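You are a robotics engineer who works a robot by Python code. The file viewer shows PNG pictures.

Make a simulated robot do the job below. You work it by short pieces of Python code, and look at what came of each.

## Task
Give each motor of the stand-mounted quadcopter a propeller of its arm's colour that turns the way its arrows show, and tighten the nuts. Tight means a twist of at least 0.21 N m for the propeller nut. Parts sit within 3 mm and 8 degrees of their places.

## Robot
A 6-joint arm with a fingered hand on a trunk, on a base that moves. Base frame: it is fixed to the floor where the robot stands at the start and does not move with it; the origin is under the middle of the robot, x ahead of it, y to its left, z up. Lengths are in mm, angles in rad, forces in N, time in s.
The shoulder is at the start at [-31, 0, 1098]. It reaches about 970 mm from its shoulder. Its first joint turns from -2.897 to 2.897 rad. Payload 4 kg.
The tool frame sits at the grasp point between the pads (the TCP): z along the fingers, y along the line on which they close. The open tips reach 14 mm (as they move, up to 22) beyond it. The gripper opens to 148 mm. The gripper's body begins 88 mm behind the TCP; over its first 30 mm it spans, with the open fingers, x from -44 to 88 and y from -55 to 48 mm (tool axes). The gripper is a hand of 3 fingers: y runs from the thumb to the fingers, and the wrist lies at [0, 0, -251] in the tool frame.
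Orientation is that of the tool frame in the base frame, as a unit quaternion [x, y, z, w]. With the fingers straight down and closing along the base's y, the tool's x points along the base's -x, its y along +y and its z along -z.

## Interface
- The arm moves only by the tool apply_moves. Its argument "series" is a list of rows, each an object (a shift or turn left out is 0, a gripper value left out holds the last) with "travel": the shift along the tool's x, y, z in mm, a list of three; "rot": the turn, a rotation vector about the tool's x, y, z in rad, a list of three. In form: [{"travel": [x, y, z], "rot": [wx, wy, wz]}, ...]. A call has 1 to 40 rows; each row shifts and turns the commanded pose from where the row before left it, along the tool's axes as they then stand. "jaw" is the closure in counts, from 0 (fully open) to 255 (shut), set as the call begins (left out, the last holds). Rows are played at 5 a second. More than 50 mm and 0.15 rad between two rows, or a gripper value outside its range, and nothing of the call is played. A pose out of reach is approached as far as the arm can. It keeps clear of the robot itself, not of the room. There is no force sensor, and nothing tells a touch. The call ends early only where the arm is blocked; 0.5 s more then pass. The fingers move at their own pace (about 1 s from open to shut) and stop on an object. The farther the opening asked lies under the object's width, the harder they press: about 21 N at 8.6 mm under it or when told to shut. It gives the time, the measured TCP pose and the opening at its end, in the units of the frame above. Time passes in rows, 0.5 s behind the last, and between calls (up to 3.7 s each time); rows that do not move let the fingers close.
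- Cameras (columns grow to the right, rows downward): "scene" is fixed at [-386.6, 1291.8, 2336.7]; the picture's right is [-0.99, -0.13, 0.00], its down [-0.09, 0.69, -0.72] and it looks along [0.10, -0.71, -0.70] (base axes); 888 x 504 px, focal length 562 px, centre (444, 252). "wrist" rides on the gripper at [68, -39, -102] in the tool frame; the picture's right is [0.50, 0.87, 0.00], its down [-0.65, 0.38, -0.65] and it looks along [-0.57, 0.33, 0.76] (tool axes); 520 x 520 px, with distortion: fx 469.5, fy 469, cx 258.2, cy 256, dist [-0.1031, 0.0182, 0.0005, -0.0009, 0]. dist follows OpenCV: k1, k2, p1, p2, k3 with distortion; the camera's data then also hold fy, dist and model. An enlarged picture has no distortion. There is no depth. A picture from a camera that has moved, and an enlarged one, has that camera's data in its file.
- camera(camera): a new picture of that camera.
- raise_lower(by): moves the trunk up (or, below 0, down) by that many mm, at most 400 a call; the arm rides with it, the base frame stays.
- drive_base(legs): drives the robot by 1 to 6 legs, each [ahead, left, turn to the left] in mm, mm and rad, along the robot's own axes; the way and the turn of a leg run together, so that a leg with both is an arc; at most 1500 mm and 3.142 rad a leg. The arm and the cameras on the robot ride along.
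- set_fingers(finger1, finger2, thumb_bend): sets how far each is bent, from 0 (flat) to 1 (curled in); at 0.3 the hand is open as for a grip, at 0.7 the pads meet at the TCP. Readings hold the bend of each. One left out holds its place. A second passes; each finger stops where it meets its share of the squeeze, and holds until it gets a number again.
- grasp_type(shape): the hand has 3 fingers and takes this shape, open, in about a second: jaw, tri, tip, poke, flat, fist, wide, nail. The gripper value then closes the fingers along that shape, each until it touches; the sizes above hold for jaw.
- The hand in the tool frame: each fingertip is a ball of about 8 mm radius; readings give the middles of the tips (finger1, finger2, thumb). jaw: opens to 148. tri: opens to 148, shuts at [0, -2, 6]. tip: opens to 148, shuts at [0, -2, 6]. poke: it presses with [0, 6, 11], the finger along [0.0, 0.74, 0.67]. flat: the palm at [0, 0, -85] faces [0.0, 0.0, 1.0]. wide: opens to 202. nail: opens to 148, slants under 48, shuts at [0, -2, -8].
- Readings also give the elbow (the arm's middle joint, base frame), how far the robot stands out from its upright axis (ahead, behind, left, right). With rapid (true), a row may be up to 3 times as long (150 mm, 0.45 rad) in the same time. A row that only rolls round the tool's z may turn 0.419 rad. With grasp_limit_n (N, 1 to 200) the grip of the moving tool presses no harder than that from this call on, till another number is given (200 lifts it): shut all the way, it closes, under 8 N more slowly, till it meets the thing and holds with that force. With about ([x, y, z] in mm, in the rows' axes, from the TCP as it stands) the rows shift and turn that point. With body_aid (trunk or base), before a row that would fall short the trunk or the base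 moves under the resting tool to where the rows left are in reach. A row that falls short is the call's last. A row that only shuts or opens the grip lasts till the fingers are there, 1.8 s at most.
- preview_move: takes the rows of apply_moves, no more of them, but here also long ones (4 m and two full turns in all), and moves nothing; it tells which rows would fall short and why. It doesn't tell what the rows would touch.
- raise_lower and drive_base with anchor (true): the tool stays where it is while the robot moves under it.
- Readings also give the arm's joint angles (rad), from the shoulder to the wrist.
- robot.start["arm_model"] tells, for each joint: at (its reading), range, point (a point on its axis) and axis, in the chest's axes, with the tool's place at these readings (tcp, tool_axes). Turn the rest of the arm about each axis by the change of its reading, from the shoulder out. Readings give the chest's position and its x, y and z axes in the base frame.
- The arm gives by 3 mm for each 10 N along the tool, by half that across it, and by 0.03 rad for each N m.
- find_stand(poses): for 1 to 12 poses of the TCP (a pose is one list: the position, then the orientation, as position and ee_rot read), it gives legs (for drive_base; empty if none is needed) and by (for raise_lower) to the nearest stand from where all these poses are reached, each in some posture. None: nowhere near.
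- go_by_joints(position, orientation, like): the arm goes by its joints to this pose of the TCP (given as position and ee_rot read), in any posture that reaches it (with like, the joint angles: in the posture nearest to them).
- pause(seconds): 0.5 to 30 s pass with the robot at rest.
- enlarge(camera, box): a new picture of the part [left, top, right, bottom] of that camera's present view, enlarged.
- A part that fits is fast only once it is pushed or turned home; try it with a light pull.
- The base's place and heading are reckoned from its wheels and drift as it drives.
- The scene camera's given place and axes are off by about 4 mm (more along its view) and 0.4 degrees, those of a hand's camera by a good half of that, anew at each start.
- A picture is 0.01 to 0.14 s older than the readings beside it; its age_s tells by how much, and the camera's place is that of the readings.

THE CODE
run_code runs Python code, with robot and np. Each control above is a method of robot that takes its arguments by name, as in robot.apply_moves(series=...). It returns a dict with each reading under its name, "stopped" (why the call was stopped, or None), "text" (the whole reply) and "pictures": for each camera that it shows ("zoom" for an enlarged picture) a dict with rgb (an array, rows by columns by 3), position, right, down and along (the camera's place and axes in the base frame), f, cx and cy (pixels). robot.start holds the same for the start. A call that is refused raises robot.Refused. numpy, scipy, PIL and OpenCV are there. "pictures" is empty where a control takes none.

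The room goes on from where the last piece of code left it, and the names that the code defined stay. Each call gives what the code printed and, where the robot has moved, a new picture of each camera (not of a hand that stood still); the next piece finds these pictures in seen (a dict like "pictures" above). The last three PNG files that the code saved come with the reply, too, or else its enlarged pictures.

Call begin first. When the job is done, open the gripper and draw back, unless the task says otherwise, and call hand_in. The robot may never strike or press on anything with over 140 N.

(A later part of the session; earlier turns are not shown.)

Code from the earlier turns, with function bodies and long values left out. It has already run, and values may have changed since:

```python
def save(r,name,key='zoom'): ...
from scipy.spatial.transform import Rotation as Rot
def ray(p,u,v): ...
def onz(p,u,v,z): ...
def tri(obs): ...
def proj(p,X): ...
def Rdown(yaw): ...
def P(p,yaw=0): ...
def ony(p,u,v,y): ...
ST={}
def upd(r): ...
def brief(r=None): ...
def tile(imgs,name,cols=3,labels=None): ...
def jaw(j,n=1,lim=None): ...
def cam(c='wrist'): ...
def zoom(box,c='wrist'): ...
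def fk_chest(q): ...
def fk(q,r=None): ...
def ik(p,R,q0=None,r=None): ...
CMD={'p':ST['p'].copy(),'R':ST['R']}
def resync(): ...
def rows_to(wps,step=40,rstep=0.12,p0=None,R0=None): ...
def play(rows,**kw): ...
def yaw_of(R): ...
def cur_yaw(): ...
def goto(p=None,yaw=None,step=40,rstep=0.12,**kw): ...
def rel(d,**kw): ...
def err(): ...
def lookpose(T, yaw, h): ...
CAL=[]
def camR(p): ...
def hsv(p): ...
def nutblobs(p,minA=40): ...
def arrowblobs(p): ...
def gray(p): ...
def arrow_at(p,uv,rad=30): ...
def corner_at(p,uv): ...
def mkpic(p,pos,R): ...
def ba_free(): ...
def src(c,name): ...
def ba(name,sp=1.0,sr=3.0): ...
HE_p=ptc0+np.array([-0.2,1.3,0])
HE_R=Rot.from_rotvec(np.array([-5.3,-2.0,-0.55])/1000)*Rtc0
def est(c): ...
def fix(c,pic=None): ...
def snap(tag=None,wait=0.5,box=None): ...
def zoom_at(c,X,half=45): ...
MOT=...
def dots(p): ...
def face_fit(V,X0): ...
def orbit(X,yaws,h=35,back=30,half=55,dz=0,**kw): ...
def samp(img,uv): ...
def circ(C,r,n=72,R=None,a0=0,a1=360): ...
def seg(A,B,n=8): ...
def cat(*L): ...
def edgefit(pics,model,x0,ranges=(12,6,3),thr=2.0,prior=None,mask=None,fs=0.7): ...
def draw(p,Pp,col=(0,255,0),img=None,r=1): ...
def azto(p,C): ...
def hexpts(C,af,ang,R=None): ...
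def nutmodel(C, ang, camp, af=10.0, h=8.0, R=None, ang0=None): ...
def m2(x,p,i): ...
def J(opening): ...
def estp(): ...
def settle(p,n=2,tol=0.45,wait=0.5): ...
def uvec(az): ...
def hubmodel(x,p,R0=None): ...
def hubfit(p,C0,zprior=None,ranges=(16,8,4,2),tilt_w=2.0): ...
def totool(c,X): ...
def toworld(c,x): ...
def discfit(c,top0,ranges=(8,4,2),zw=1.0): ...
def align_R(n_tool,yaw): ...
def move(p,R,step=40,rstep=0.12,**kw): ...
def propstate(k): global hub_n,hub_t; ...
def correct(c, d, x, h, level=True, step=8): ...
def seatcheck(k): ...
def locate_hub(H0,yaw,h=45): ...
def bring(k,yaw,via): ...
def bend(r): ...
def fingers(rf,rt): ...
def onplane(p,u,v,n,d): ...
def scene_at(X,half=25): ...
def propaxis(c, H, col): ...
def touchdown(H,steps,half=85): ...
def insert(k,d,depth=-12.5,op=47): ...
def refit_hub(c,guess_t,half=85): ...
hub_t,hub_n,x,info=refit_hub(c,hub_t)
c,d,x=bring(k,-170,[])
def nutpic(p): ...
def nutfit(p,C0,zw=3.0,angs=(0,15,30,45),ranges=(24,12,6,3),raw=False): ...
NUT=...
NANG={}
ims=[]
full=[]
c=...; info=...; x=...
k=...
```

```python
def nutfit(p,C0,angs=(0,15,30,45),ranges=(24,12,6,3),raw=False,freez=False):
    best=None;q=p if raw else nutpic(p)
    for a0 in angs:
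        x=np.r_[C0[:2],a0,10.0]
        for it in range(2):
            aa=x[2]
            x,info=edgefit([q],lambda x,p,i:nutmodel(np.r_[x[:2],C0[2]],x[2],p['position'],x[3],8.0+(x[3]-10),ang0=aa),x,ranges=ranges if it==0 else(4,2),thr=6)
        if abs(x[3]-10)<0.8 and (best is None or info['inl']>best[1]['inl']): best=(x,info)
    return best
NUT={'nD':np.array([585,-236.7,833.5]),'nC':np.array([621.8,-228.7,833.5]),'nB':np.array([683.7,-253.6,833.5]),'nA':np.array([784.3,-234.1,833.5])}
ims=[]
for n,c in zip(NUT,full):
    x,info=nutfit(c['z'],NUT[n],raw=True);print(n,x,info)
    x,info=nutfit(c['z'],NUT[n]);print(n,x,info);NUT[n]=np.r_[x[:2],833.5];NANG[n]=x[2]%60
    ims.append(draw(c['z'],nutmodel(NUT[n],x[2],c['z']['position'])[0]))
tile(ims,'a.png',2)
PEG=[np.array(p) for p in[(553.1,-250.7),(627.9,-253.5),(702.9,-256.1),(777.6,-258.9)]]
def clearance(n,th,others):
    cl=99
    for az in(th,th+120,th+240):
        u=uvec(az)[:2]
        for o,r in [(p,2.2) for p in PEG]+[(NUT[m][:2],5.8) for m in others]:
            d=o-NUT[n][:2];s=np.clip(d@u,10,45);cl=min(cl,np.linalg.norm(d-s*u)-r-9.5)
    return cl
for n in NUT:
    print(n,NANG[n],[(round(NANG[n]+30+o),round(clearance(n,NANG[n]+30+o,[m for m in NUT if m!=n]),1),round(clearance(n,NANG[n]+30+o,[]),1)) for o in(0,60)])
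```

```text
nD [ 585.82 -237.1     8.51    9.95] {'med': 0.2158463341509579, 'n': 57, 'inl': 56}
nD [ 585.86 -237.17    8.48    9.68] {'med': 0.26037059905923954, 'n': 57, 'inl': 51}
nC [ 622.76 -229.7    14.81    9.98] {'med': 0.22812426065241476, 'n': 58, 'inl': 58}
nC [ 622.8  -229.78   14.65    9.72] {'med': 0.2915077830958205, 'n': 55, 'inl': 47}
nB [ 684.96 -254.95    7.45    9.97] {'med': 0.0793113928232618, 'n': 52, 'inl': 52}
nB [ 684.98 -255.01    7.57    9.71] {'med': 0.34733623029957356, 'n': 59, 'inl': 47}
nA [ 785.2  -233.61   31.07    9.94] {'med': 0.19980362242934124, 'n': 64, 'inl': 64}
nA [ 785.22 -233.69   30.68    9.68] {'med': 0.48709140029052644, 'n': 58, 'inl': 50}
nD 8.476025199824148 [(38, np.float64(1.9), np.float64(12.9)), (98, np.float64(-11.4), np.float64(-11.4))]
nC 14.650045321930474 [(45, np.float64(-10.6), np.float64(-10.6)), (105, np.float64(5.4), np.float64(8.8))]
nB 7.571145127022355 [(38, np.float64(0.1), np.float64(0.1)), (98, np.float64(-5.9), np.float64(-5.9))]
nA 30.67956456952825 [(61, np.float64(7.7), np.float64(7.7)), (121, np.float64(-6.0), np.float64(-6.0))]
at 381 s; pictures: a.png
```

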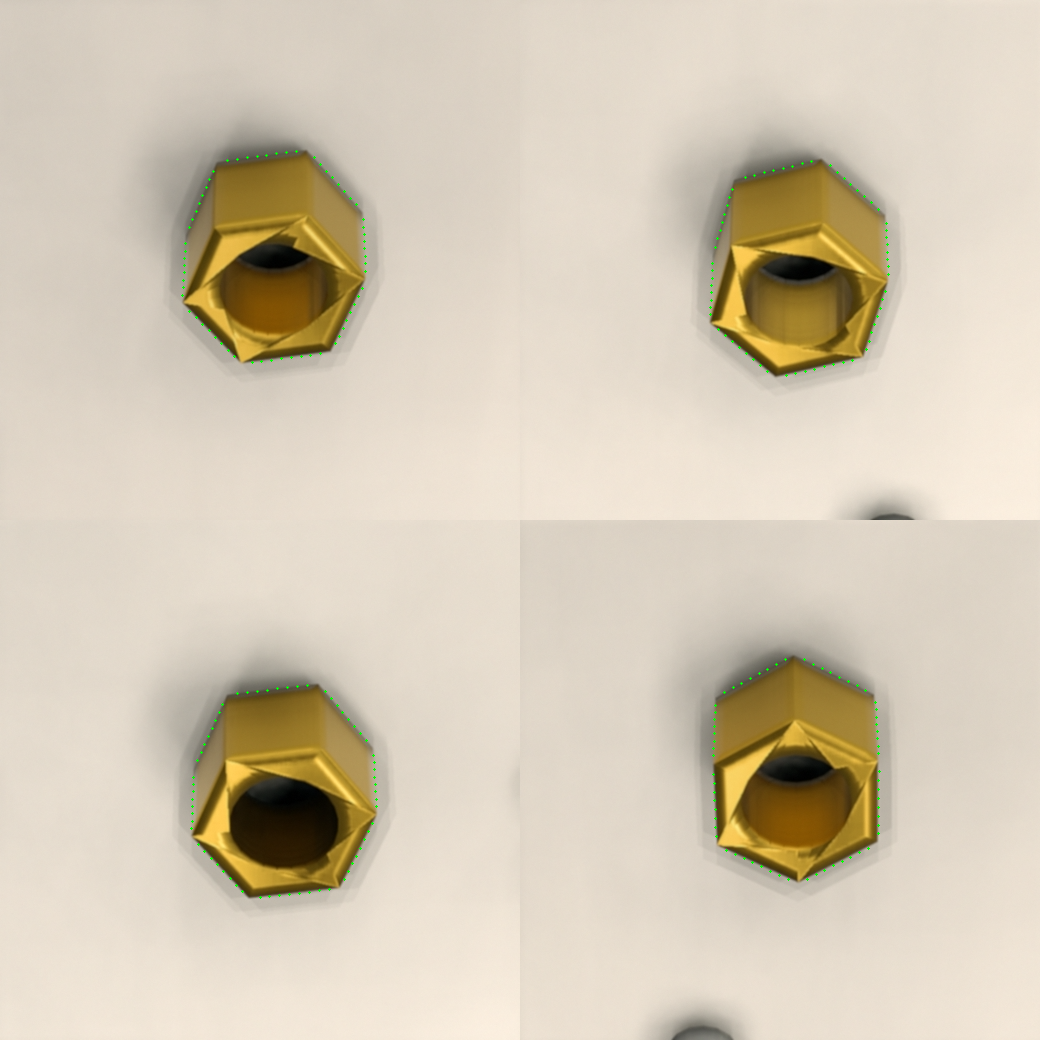

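```python
def nut_approach(n,yaw,op=22):
    jaw(J(op),2,lim=20)
    goto(NUT[n]+[0,0,25],yaw,step=20);c=snap(wait=0.8);c['z']=zoom_at(c,NUT[n]-[0,0,3],44)
    x,info=nutfit(c['z'],NUT[n],angs=(NANG[n],),raw=True);print(x,info)
    N=np.r_[x[:2],833.5];ims=[c['w']['rgb']]
    for h in[6,-4.5]:
        rel(N+[0,0,h]-c['est'][0],step=5);c=snap();c['z']=zoom_at(c,NUT[n]-[0,0,3],50)
        x,info=nutfit(c['z'],N,angs=(x[2],),raw=True,ranges=(14,6,3));N=np.r_[x[:2],833.5];print(x,info,'tool',totool(c,N),CMD['p'],c['est'][0])
        ims.append(draw(c['z'],nutmodel(N,x[2],c['z']['position'])[0]))
    return c,N,x[2],ims
c,N,ang,ims=nut_approach('nC',-45.3);brief();tile(ims,'a.png')
```

```text
[ 621.8  -229.15   14.86    9.98] {'med': 0.06507213047468341, 'n': 56, 'inl': 56}
[ 621.45 -228.97   15.08    9.93] {'med': 0.2326076124934707, 'n': 56, 'inl': 54} tool [0.17 0.32 6.63] [ 622.63 -227.43  838.25] [ 621.32 -229.32  840.13]
[ 621.9  -229.09   14.77   10.2 ] {'med': 0.20483003034326508, 'n': 33, 'inl': 24} tool [ 0.13 -0.34 -4.57] [ 622.76 -227.07  827.12] [ 622.25 -228.94  828.93]
t 388.5 p [621.7, -227.4, 829.5] yaw -45.5 z [0.0026, 0.0011, -1.0] open 20.9 tips [[16.5, 8.5, -8.0], [-16.0, 9.5, -8.1], [-0.4, -18.7, -7.5]] q [0.855, 0.616, 0.0, 1.874, 0.227, 0.559, -1.806] stop None
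at 389 s; pictures: scene, wrist, a.png
```

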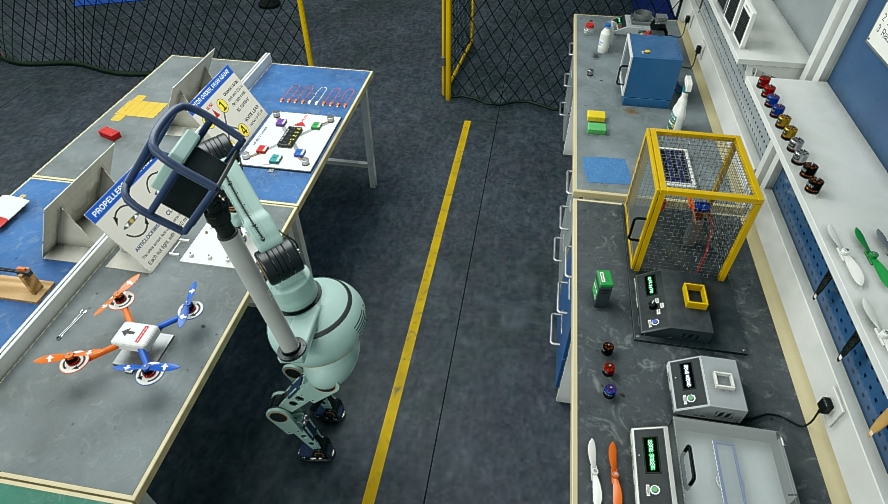

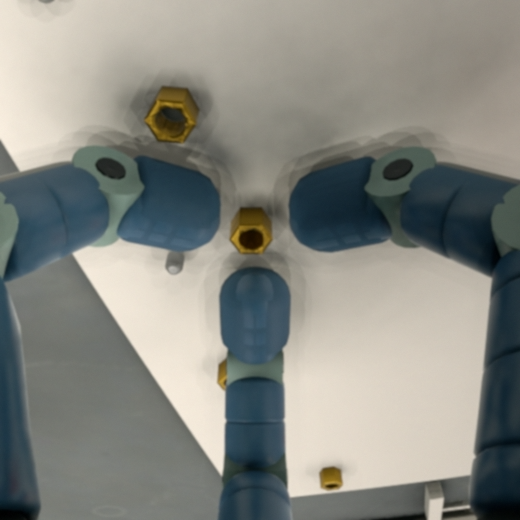

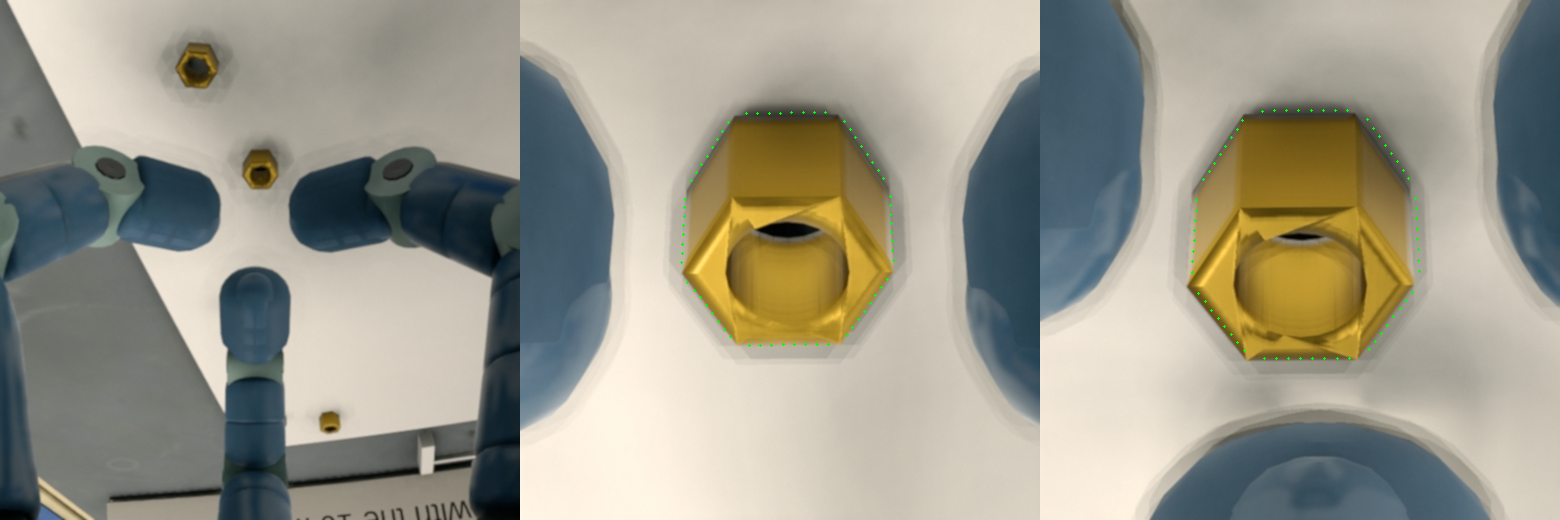

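```python
rel([0,0,-4.2],step=1.5);c=snap();c['z']=zoom_at(c,N-[0,0,3],50)
x,info=nutfit(c['z'],N,angs=(ang,),ranges=(14,6,3));print(x,info,totool(c,np.r_[x[:2],833.5]),c['est'][0],CMD['p'])
ims=[c['z']['rgb']];NBOX=[200,175,310,285]
jaw(255,6,lim=5);c=snap(wait=1.0,box=NBOX);brief();ims.append(c['z']['rgb'])
rel([0,0,8],step=4);c=snap(box=NBOX);brief();ims.append(c['z']['rgb'])
tile(ims,'a.png')
```

```text
[ 621.29 -229.16   14.88    9.68] {'med': 0.36716624573497336, 'n': 51, 'inl': 45} [ 0.11 -0.78 -8.84] [ 621.94 -228.67  824.67] [ 622.76 -227.07  822.92]
t 392.1 p [621.6, -228.2, 824.9] yaw -45.5 z [0.0026, 0.0011, -1.0] open 8.4 tips [[9.5, 6.8, -9.0], [-10.0, 6.3, -8.5], [-0.4, -10.9, -8.8]] q [0.853, 0.625, 0.0, 1.874, 0.23, 0.55, -1.808] stop None
t 393.3 p [621.4, -227.0, 831.6] yaw -45.5 z [0.0026, 0.0011, -1.0] open 8.4 tips [[9.7, 6.6, -9.0], [-10.0, 6.3, -8.5], [-0.4, -10.9, -8.8]] q [0.855, 0.611, 0.0, 1.874, 0.225, 0.564, -1.805] stop None
at 393 s; pictures: scene, wrist, a.png
```

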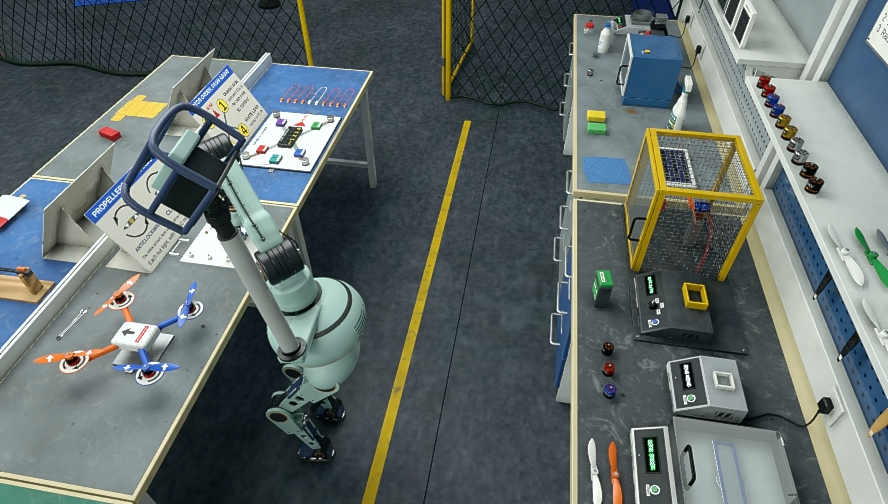

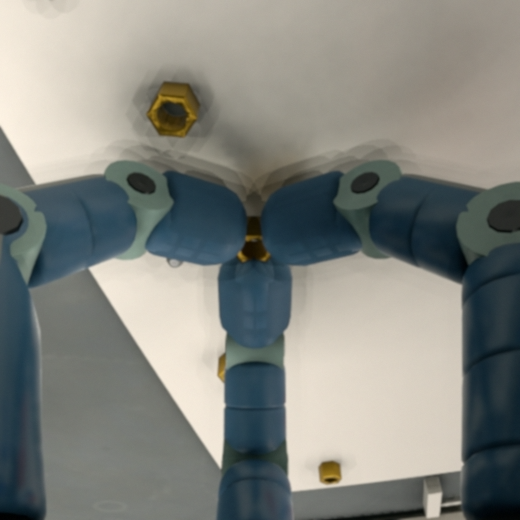

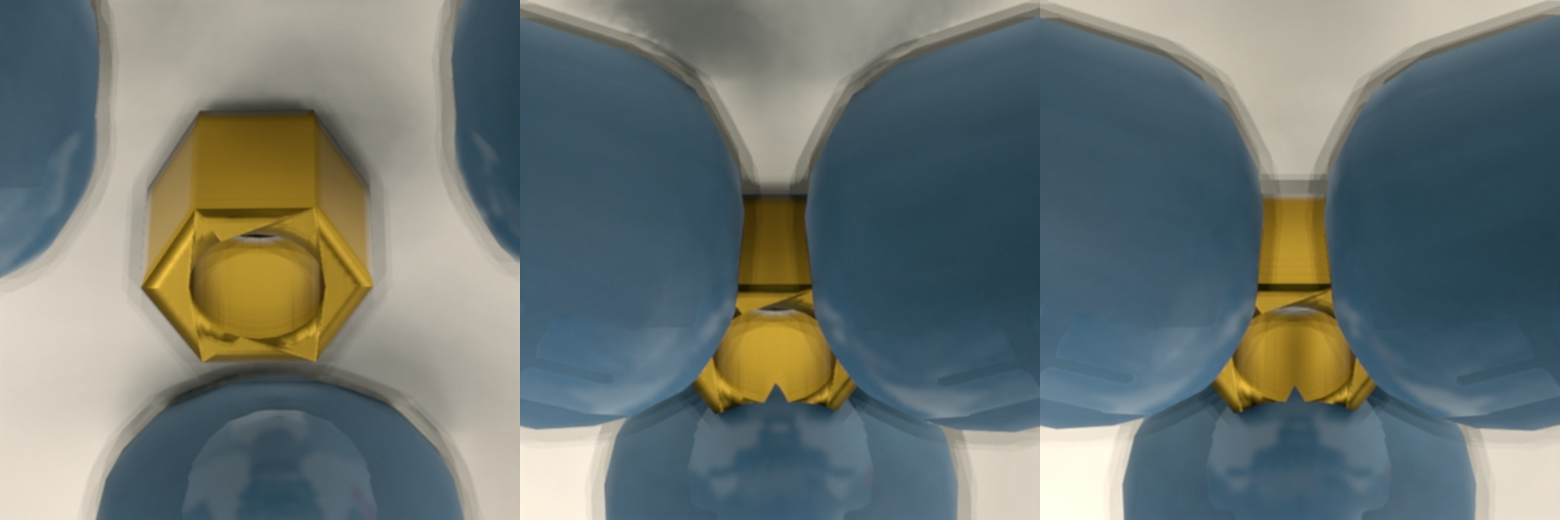

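```python
def toolpic(pic): return mkpic(pic,HE_p,HE_R)
FLIP=Rot.from_rotvec([np.pi,0,0])   # tool frame turned so that z is up: (x,-y,-z)
def uppic(pic): return mkpic(pic,FLIP.apply(HE_p),FLIP*HE_R)
def isgold(v): return (v[...,0]>v[...,2]*1.7+6)&(v[...,1]>v[...,2]*1.4+4)&(v[...,1]>0.62*v[...,0])
def heldmodel(x,p):
    C=x[:3];R=Rot.from_rotvec([x[4],x[5],0]);Tp=hexpts(C,9.9,x[3],R);Bt=Tp-8*R.apply([0,0,1.])
    # corners at azimuth 0,60,..; the camera is at azimuth +30 in this frame
    s=lambda A,B,a,b,n:(A+np.linspace(a,b,n)[:,None]*(B-A),np.repeat(((B-A)/np.linalg.norm(B-A))[None],n,0))
    return cat(s(Bt[0],Bt[1],.3,.7,10),s(Tp[3],Tp[2],.04,.32,7),s(Tp[4],Tp[5],.04,.32,7),s(Tp[0],Tp[1],.25,.75,10))
def heldfit(pic,x0,zw=6.):
    p=uppic(pic);best=None
    for dx,dy in[(0,0),(.5,0),(-.5,0),(0,.5),(0,-.5)]:
        g=np.array(x0,float);g[:2]+=[dx,dy]
        def mm(y,p,i): return heldmodel(np.r_[y[:2],x0[2],y[2],0,0],p)
        y,info=edgefit([p],mm,np.r_[g[:2],g[3]],ranges=(10,5,3),thr=5)
        if best is None or info['inl']>best[1]['inl']: best=(y,info)
    y,info=best;x=np.r_[y[:2],x0[2],y[2],0,0]
    return x,info,draw(p,np.vstack([heldmodel(x,p)[0],circ(x[:3],3.25,24)[0]]))
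rel([0,0,40],step=8);c=snap(box=NBOX)
hx,info,im=heldfit(c['z'],[0,-0.5,8.0,0,0,0]);print(hx,info,ST['r']['fingertips'])
goto([620,-200,1000],step=25);k='Bn';goto(MOT[k]+[0,0,40],60,step=25);c=snap(box=NBOX);hx,info,im2=heldfit(c['z'],hx);print(hx,info);brief()
tile([im,im2],'a.png')
```

```text
[-0.13 -0.54  8.   -0.49  0.    0.  ] {'med': 0.3884052390114655, 'n': 30, 'inl': 26} [[9.7, 6.6, -9.0], [-10.0, 6.3, -8.5], [-0.4, -10.9, -8.8]]
[-0.33 -0.03  8.    2.39  0.    0.  ] {'med': 0.6706939906177734, 'n': 25, 'inl': 21}
t 401.4 p [614.8, 211.6, 987.3] yaw 59.8 z [0.0035, 0.002, -1.0] open 8.4 tips [[9.5, 5.2, -9.1], [-10.0, 6.3, -8.5], [-0.4, -10.9, -8.8]] q [-0.239, -0.072, 0.0, 2.328, -0.056, 0.73, -2.328] stop None
at 401 s; pictures: scene, wrist, a.png
```

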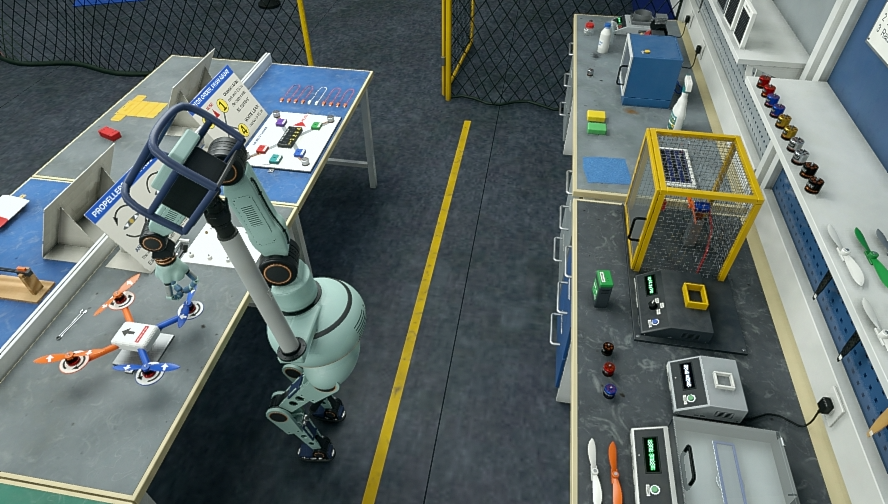

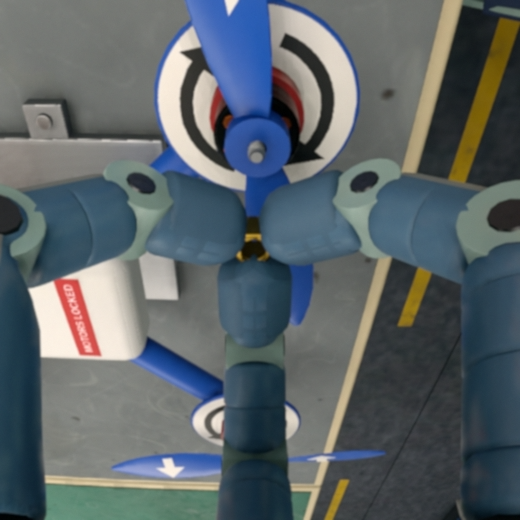

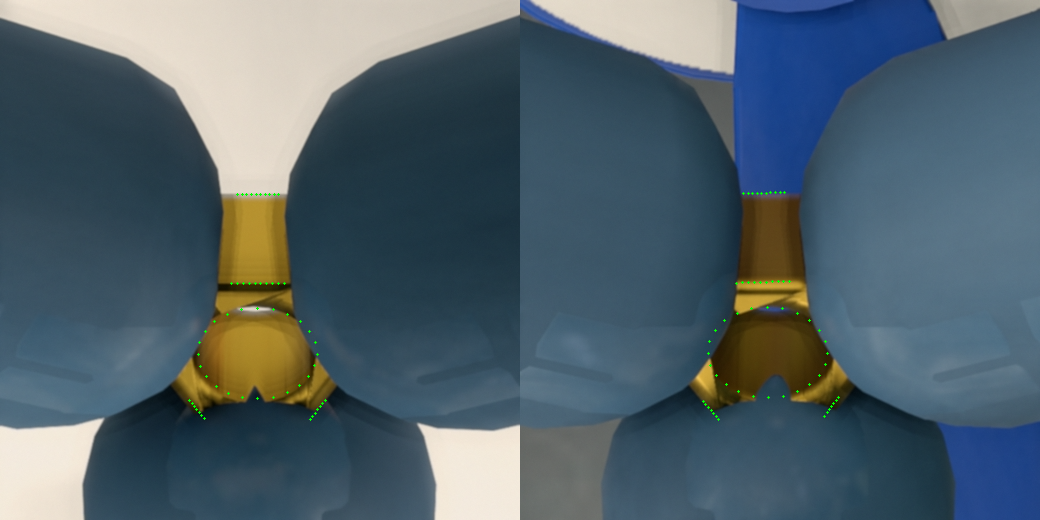

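```python
def heldmodel(x,p):
    C=x[:3];R=Rot.from_rotvec([x[4],x[5],0]);Tp=hexpts(C,9.9,x[3],R);Bt=Tp-8*R.apply([0,0,1.])
    s=lambda A,B,a,b,n:(A+np.linspace(a,b,n)[:,None]*(B-A),np.repeat(((B-A)/np.linalg.norm(B-A))[None],n,0))
    return cat(s(Bt[0],Bt[1],.32,.68,10),s(Tp[3],Tp[2],.18,.5,10),s(Tp[4],Tp[5],.18,.5,10))
def heldfit(pic,x0):
    p=uppic(pic);q=nutpic(p);best=None
    for dx,dy in[(0,0),(.5,0),(-.5,0),(0,.5),(0,-.5)]:
        def mm(y,p,i): return heldmodel(np.r_[y[:2],y[2],0,0,0],p)
        y,info=edgefit([p],lambda y,p,i:heldmodel(np.r_[y[:2],x0[2],0,0,0],p),np.array(x0[:2])+[dx,dy],ranges=(10,5,3),thr=5)
        if best is None or info['inl']>best[1]['inl']: best=(y,info)
    y,info=best;x=np.r_[y[:2],x0[2],0,0,0]
    return x,info,draw(p,np.vstack([heldmodel(x,p)[0],circ(x[:3],3.25,24)[0]]))
def nutstate(k,box=NBOX,wait=0.5):
    global hx
    c=snap(box=box,wait=wait);hx,info,im=heldfit(c['z'],hx);t,i2=discfit(c,MOT[k])
    bot=toworld(c,FLIP.apply(hx[:3]-[0,0,8]));d=bot-t
    print('held',hx[:2],info['inl'],'shaft-nom',t-MOT[k],i2['inl'],'bottom-shaft',d,'cmdz %.2f'%CMD['p'][2],'open',ST['r']['opening'])
    im=draw(c['z'],t,(255,0,0),im,3)
    return c,d,im
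goto(MOT[k]+[0,0,18],85,step=10);c,d,im=nutstate(k);ims=[im]
for h in[6,2,1.5]:
    rel(np.array([0,0,h])-d,step=4);c,d,im=nutstate(k);ims.append(im)
brief();tile(ims,'a.png',2)
```

```text
held [-0.06 -0.46] 29 shaft-nom [ 0.26 -0.84 -0.28] 125 bottom-shaft [-0.79 -1.01 19.53] cmdz 963.38 open 8.4
held [-0.23 -0.35] 25 shaft-nom [ 0.52 -1.26 -0.24] 108 bottom-shaft [-0.26  0.52  5.25] cmdz 949.85 open 8.4
held [-0.34 -0.43] 27 shaft-nom [ 0.17 -1.4  -0.38] 101 bottom-shaft [-0.28  0.69  2.3 ] cmdz 946.60 open 8.8
held [-0.34 -0.42] 22 shaft-nom [ 0.2  -1.41 -0.43] 96 bottom-shaft [-0.11 -0.28  1.23] cmdz 945.80 open 8.8
t 406.8 p [615.0, 212.0, 947.1] yaw 85.2 z [0.0028, -0.0001, -1.0] open 8.8 tips [[9.5, 5.2, -9.1], [-10.4, 4.6, -8.7], [-0.1, -11.7, -8.9]] q [-0.234, 0.019, 0.0, 2.37, -0.061, 0.602, -2.763] stop None
at 407 s; pictures: scene, wrist, a.png
```

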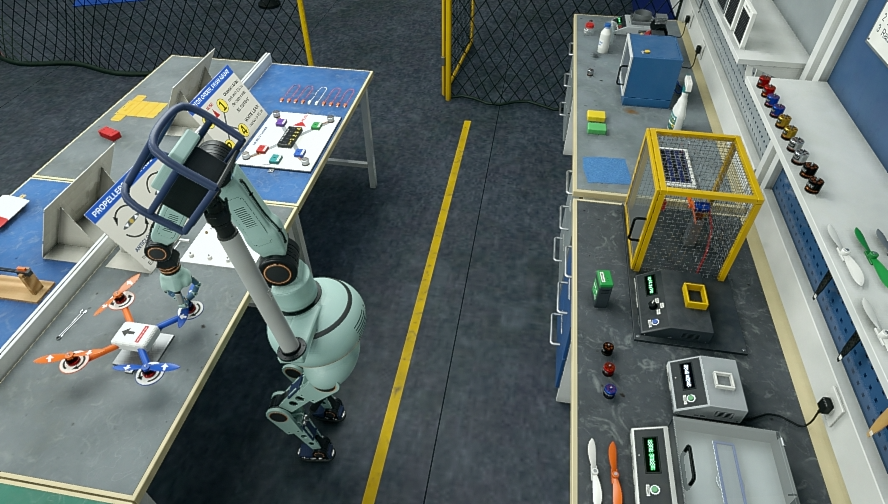

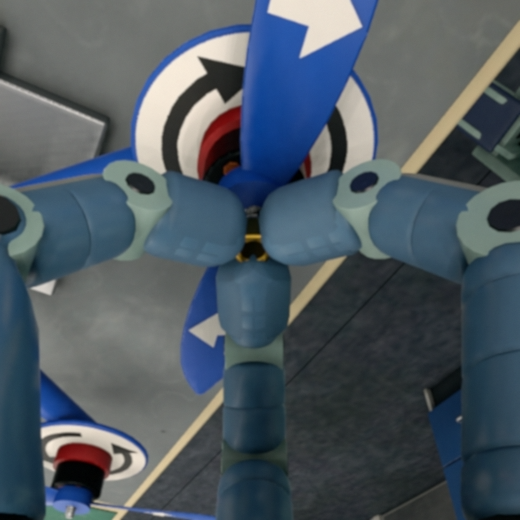

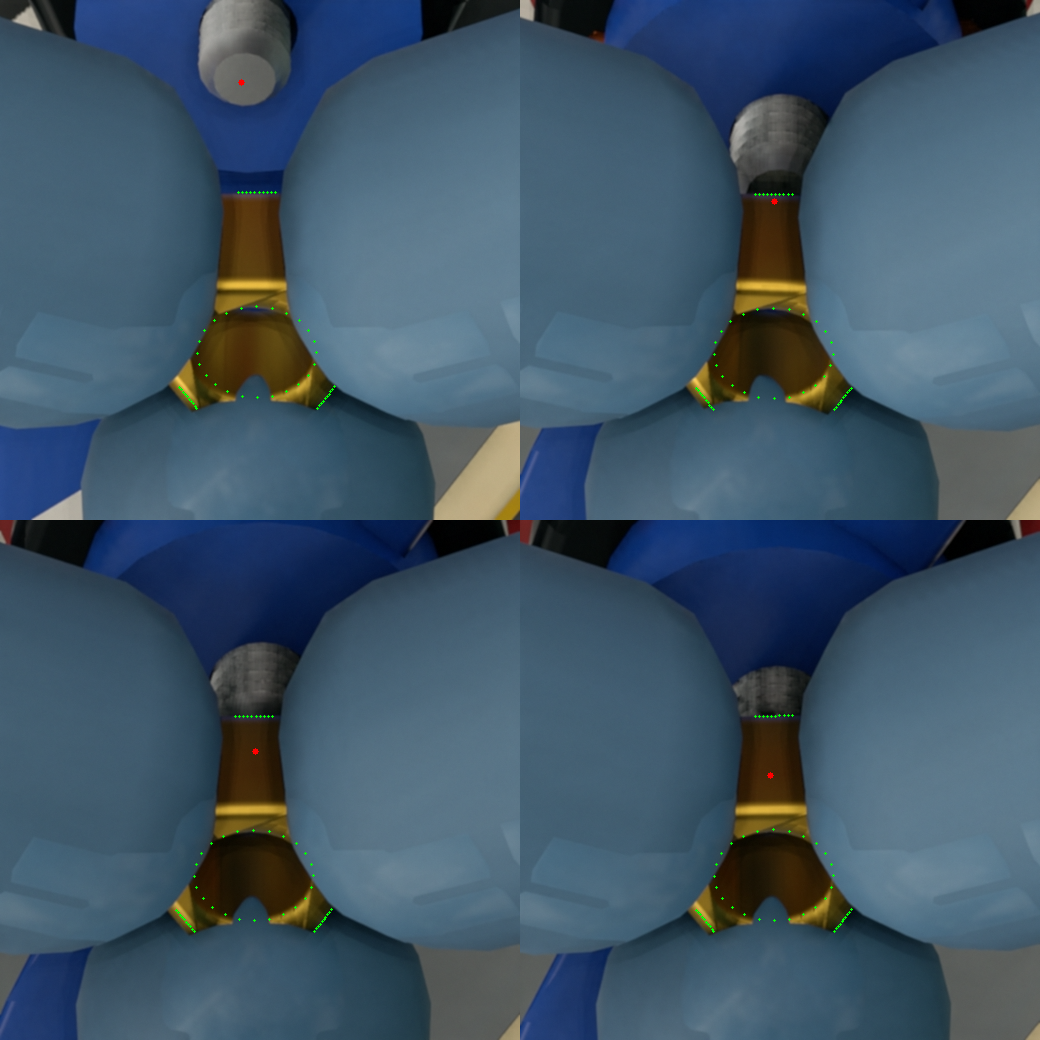

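```python
ims=[];prev=d[2]
for i in range(5):
    rel([0,0,-1.0]);c,d,im=nutstate(k);ims.append(im)
    if prev-d[2]<0.35 and i>0: break
    prev=d[2]
brief();tile(ims,'a.png',3)
```

```text
held [-0.77 -0.38] 24 shaft-nom [ 0.28 -1.49 -0.3 ] 96 bottom-shaft [-0.03  0.13  0.33] cmdz 944.80 open 8.8
held [-0.64 -0.84] 27 shaft-nom [ 0.34 -0.94 -0.06] 94 bottom-shaft [-0.24  0.39 -0.89] cmdz 943.80 open 8.2
held [-0.67 -0.85] 28 shaft-nom [ 0.29 -0.96 -0.26] 95 bottom-shaft [-0.44  0.49 -1.7 ] cmdz 942.80 open 8.2
held [-0.21 -0.51] 22 shaft-nom [ 0.41 -1.51 -0.48] 93 bottom-shaft [-0.24  0.06 -2.72] cmdz 941.80 open 8.8
held [-0.21 -0.5 ] 22 shaft-nom [ 0.42 -1.51 -0.48] 93 bottom-shaft [-0.24  0.06 -2.78] cmdz 940.80 open 8.8
t 411.5 p [614.9, 211.4, 942.4] yaw 85.2 z [0.0028, -0.0001, -1.0] open 8.8 tips [[9.5, 5.2, -9.1], [-10.8, 6.2, -8.8], [0.2, -10.5, -9.1]] q [-0.236, 0.03, 0.0, 2.372, -0.063, 0.588, -2.759] stop None
at 412 s; pictures: scene, wrist, a.png
```

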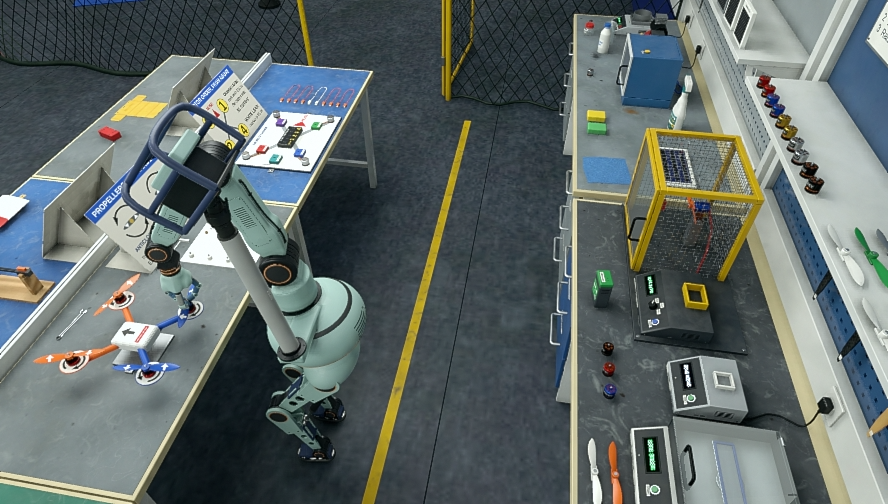

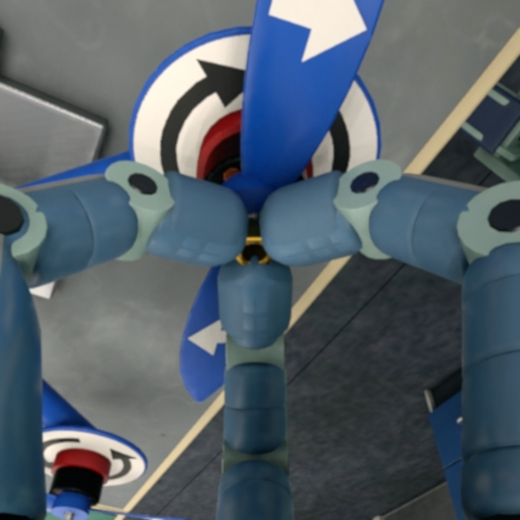

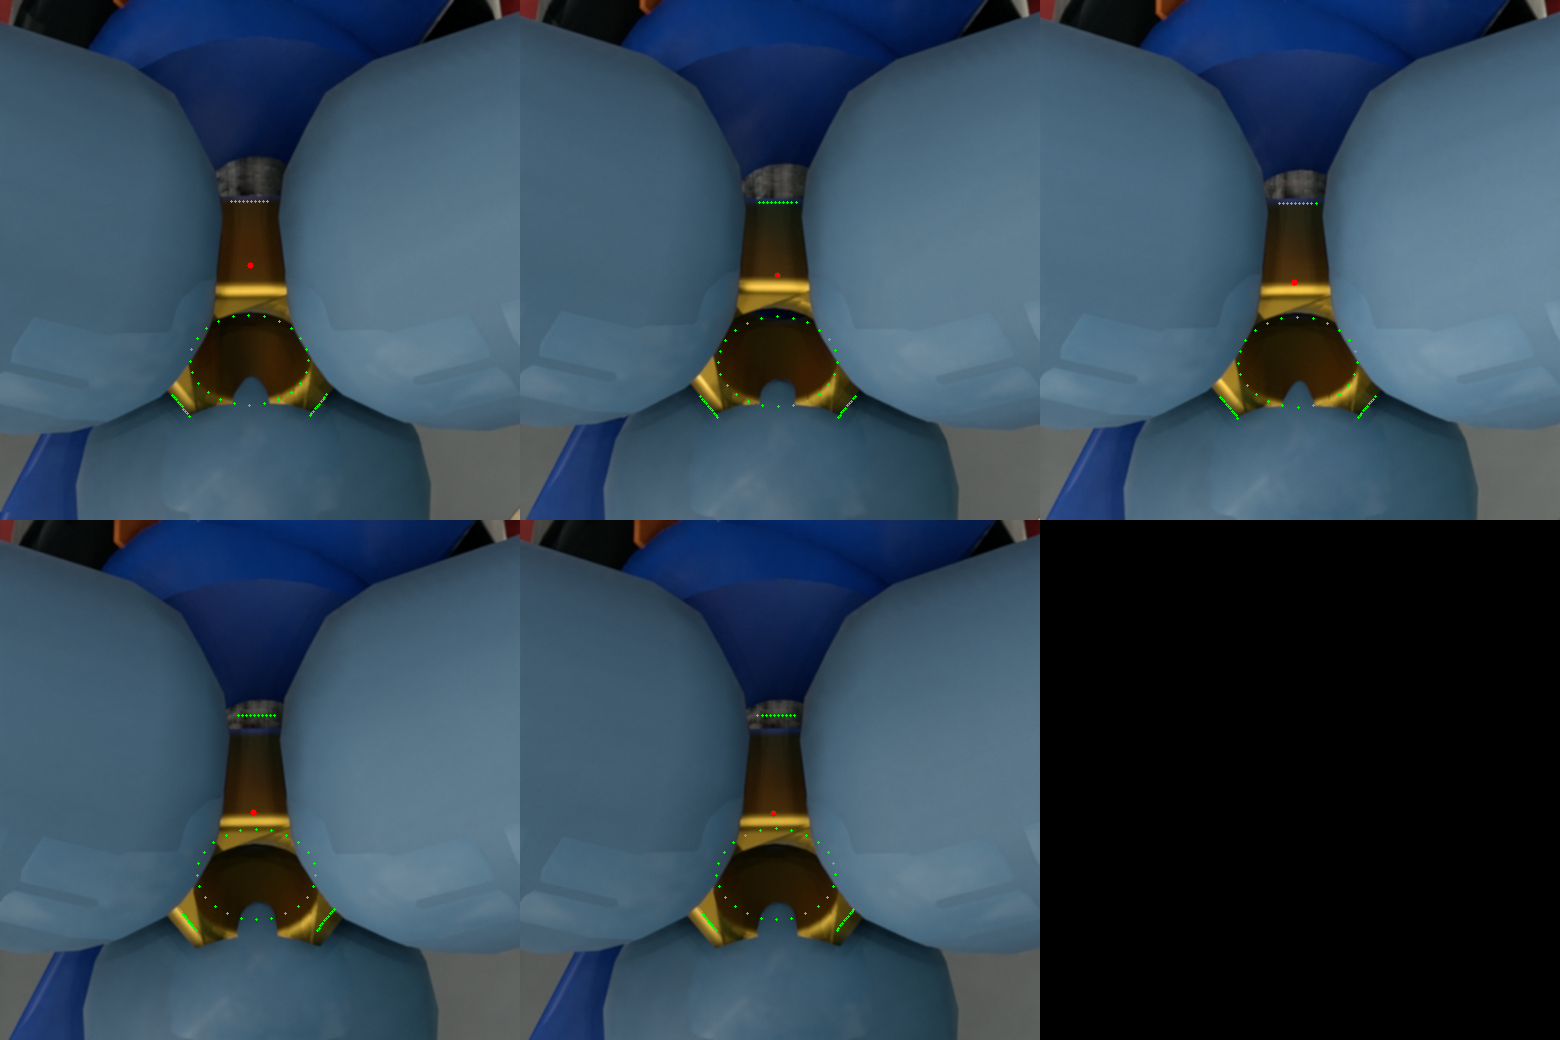

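```python
def roll(deg,dz=0.,rate=0.15,**kw):
    # clockwise from above for deg>0; dz>0 is down
    n=max(1,int(np.ceil(abs(np.radians(deg))/rate-1e-9)));rows=[];p,R=CMD['p'],CMD['R']
    for i in range(n):
        t=np.array([0,0,dz/n]);w=np.array([0,0,np.radians(deg)/n]);p=p+R.apply(t);R=R*Rot.from_rotvec(w)
        rows.append(({'travel':t.tolist(),'rot':w.tolist()},p,R))
    return play(rows,**kw)
ims=[]
for i in range(3):
    roll(106,0.1);c=snap(box=NBOX);t,i2=discfit(c,MOT[k]);print('shaft in tool',totool(c,t),i2['inl'],ST['r']['opening'],ST['r']['fingertips'],ST['r']['joint angles'][6]);ims.append(draw(c['z'],t,(255,0,0),None,3))
tile(ims,'a.png',3)
```

```text
shaft in tool [ 0.42  0.37 -2.96] 123 9.3 [[10.1, 6.2, -9.3], [-9.1, 4.8, -8.7], [0.2, -11.1, -9.7]] -0.901
shaft in tool [ 0.28  0.06 -3.27] 94 9.2 [[9.7, 4.4, -8.7], [-9.1, 5.8, -8.4], [0.3, -11.0, -9.3]] 0.948
shaft in tool [-0.43 -0.29 -2.99] 101 9.3 [[10.7, 6.2, -8.8], [-9.5, 6.2, -10.0], [-0.4, -12.0, -9.0]] 2.8
at 422 s; pictures: scene, wrist, a.png
```

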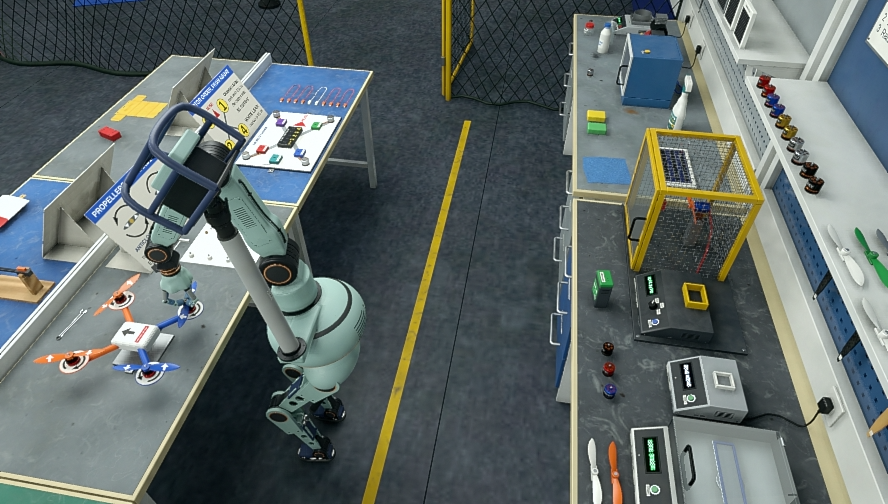

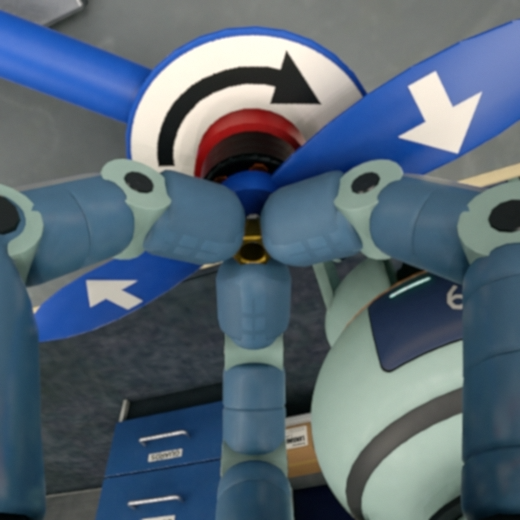

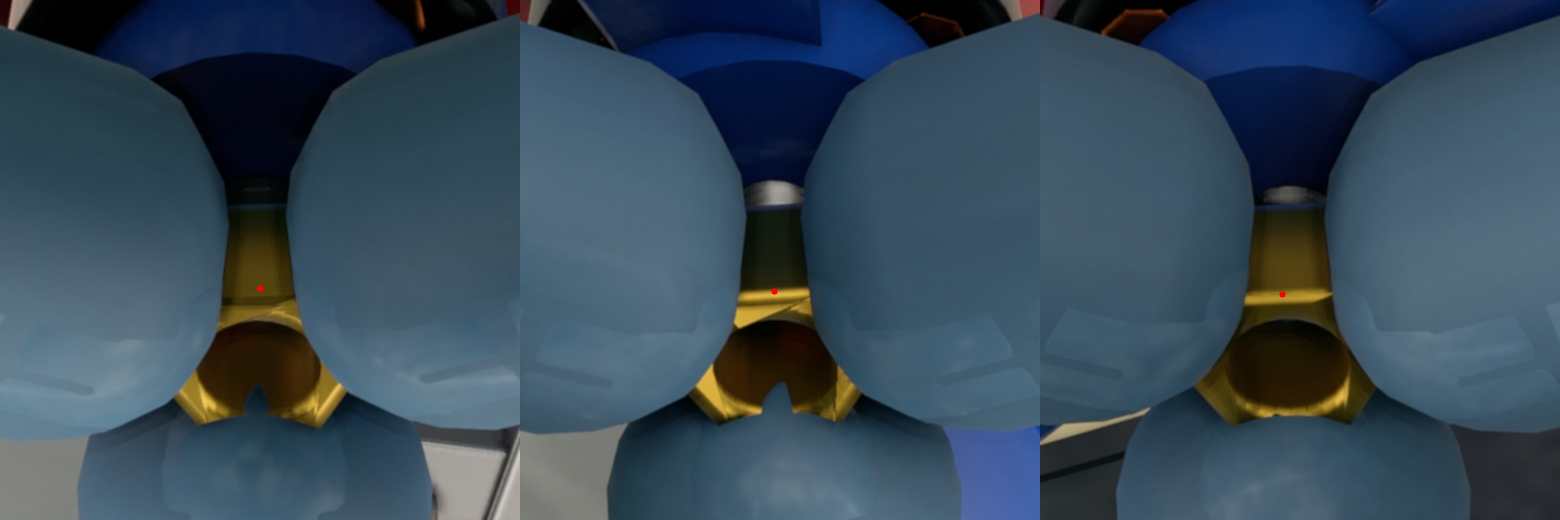

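```python
def nut_on_shaft(c,k,h0,angs=(0,20,40),half=60,fit_disc=True):
    # h0: guess of the nut's top above the shaft's top
    t,i2=discfit(c,MOT[k]);c['z']=zoom_at(c,t+[0,0,h0-4],half);p=c['z'];q=nutpic(p);best=None
    for a0 in angs:
      for dh in(0,-1,1):
        x=np.r_[0,0,h0+dh,a0,9.7]
        for it in range(2):
            aa=x[3]
            def mm(x,p,i):
                u=uvec(azto(p,t)+90);return nutmodel(t+u*x[0]+[0,0,x[2]],x[3],p['position'],x[4],8.0+(x[4]-10),ang0=aa)
            x,info=edgefit([q],mm,x,ranges=(14,7,3) if it==0 else(4,2),thr=6,prior=lambda x:np.array([x[1]]))
        if abs(x[4]-9.8)<0.6 and(best is None or info['inl']>best[1]['inl']): best=(x,info,mm(x,p,0)[0])
    x,info,Pp=best
    print(k,'nut top above shaft %.2f'%x[2],'side %.2f'%x[0],'corner %.1f'%(x[3]%60),'af %.2f'%x[4],info,'disc',i2['inl'],'shaft in tool',totool(c,t))
    return t,x[2],x[3]%60,draw(p,Pp)
jaw(J(24),3);c=snap();t,h,a,im=nut_on_shaft(c,k,5.7);print('yaw',yaw_of(c['est'][1]));ims=[im]
roll(-150,rate=0.4);c=snap();t,h,a,im=nut_on_shaft(c,k,5.7);print('yaw',yaw_of(c['est'][1]));ims.append(im)
roll(-150,rate=0.4);c=snap();t,h,a,im=nut_on_shaft(c,k,5.7);print('yaw',yaw_of(c['est'][1]));ims.append(im)
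tile(ims,'a.png')
```

```text
Bn nut top above shaft 6.39 side -0.29 corner 9.1 af 9.78 {'med': 0.25837848893256254, 'n': 33, 'inl': 28} disc 100 shaft in tool [-0.55 -0.28 -3.42]
yaw 127.11921745197648
Bn nut top above shaft 6.29 side -0.06 corner 10.3 af 9.85 {'med': 0.28770335449155354, 'n': 48, 'inl': 46} disc 84 shaft in tool [ 0.86 -0.7  -3.95]
yaw -82.84654203646967
Bn nut top above shaft 6.16 side -0.24 corner 10.9 af 9.65 {'med': 0.24045048583350886, 'n': 46, 'inl': 38} disc 93 shaft in tool [ 0.03  1.37 -4.04]
yaw 67.01001769771635
at 428 s; pictures: scene, wrist, a.png
```

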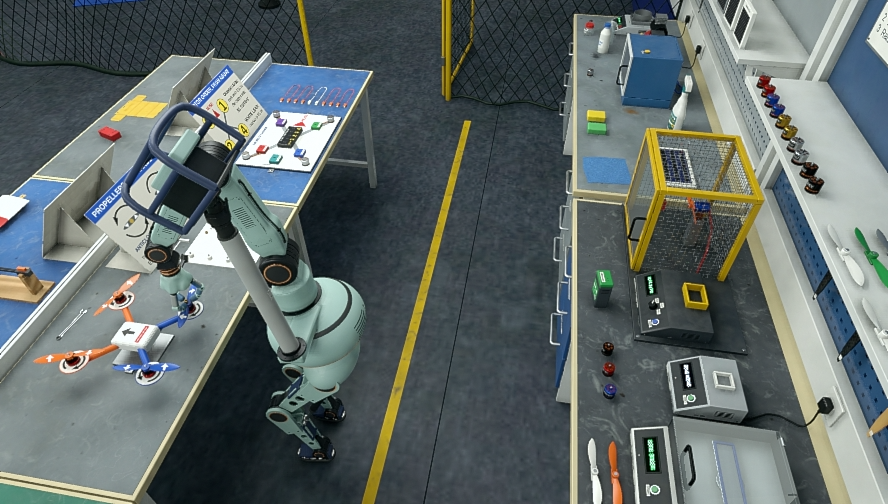

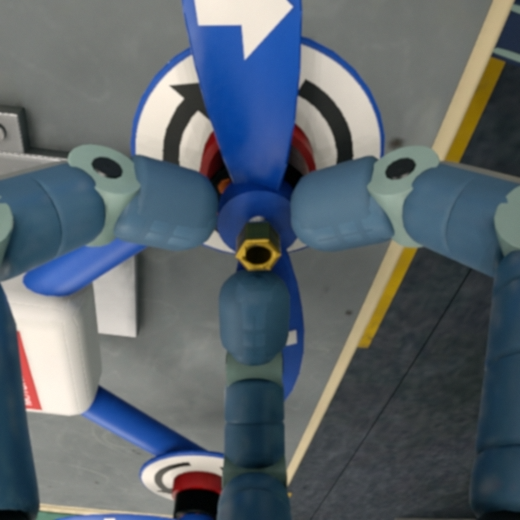

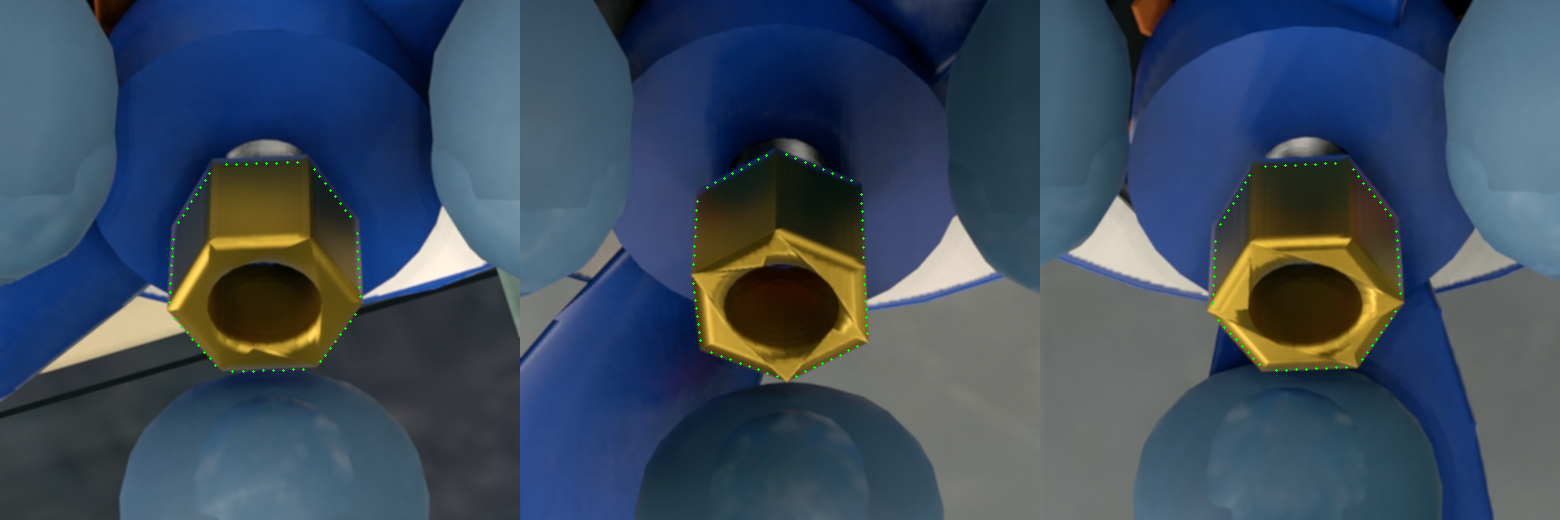

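```python
def room():
    q7=ST['r']['joint angles'][6];return np.degrees(2.93-q7),np.degrees(q7+2.93)   # clockwise, anticlockwise
def centre(k,h,a,zt=-7.3,n=3,tol=0.55):
    for i in range(n+1):
        c=snap();t,h,a,im=nut_on_shaft(c,k,h,angs=(a,))
        e=t+[0,0,h+zt]-c['est'][0]
        if (np.hypot(*e[:2])<tol and abs(e[2])<0.5) or i==n: break
        rel(e*0.8)
    return c,h,a,im
def stroke(k,h,a,maxdeg=400,lim=5,zt=-7.3):
    cw,ccw=room();y=yaw_of(estp()[1]);back=(a-y)%60;back+=60*np.floor((ccw-back)/60)
    if maxdeg+10<cw+back: back-=60*np.floor((cw+back-maxdeg-10)/60)
    if abs(back)>1: roll(-back,rate=0.4)
    c,h,a,im=centre(k,h,a,zt)
    jaw(255,5,lim=lim);op=ST['r']['opening']
    deg=min(room()[0],maxdeg);roll(deg,deg/360,rate=0.22);op2=ST['r']['opening']
    jaw(J(24),3);c=snap();t,h2,a2,im=nut_on_shaft(c,k,h-deg/360)
    print('== stroke %.0f deg, h %.2f -> %.2f, lag %.1f, openings %s %s'%(deg,h,h2,(a2-(a-deg)+30)%60-30,op,op2))
    return h2,a2,im
ims=[]
for i in range(3):
    h,a,im=stroke(k,h,a);ims.append(im)
tile(ims,'a.png')
```

```text
Bn nut top above shaft 6.23 side -0.22 corner 10.5 af 9.63 {'med': 0.28238744036011176, 'n': 46, 'inl': 39} disc 91 shaft in tool [-0.03  1.37 -3.95]
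Bn nut top above shaft 6.21 side -0.18 corner 9.9 af 9.66 {'med': 0.46884108576390204, 'n': 49, 'inl': 35} disc 96 shaft in tool [-0.05  0.1  -1.44]
Bn nut top above shaft 5.30 side -0.23 corner 1.6 af 9.64 {'med': 0.2803972644283464, 'n': 32, 'inl': 25} disc 96 shaft in tool [ 0.1   0.05 -1.99]
== stroke 311 deg, h 6.21 -> 5.30, lag 3.2, openings 6.3 5.7
Bn nut top above shaft 5.32 side -0.18 corner 2.2 af 9.60 {'med': 0.8621261245376303, 'n': 43, 'inl': 27} disc 99 shaft in tool [ 0.07 -0.08 -1.82]
Bn nut top above shaft 4.58 side -0.24 corner 3.9 af 9.68 {'med': 0.21465104433444915, 'n': 32, 'inl': 28} disc 96 shaft in tool [ 0.46 -0.37 -1.33]
== stroke 301 deg, h 5.32 -> 4.58, lag 3.2, openings 6.5 6.1
Bn nut top above shaft 4.55 side -0.18 corner 3.2 af 9.64 {'med': 0.3532239798941516, 'n': 37, 'inl': 25} disc 98 shaft in tool [ 0.18 -0.06 -1.25]
Bn nut top above shaft 4.54 side -0.17 corner 3.3 af 9.63 {'med': 0.5537982395204126, 'n': 38, 'inl': 24} disc 97 shaft in tool [ 0.2  -0.07 -2.85]
Bn nut top above shaft 3.73 side -0.30 corner 3.8 af 9.66 {'med': 0.2515378505273982, 'n': 32, 'inl': 26} disc 95 shaft in tool [-0.19 -0.55 -3.2 ]
== stroke 304 deg, h 4.54 -> 3.73, lag 4.8, openings 6.4 6.9
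at 467 s; pictures: scene, wrist, a.png
```

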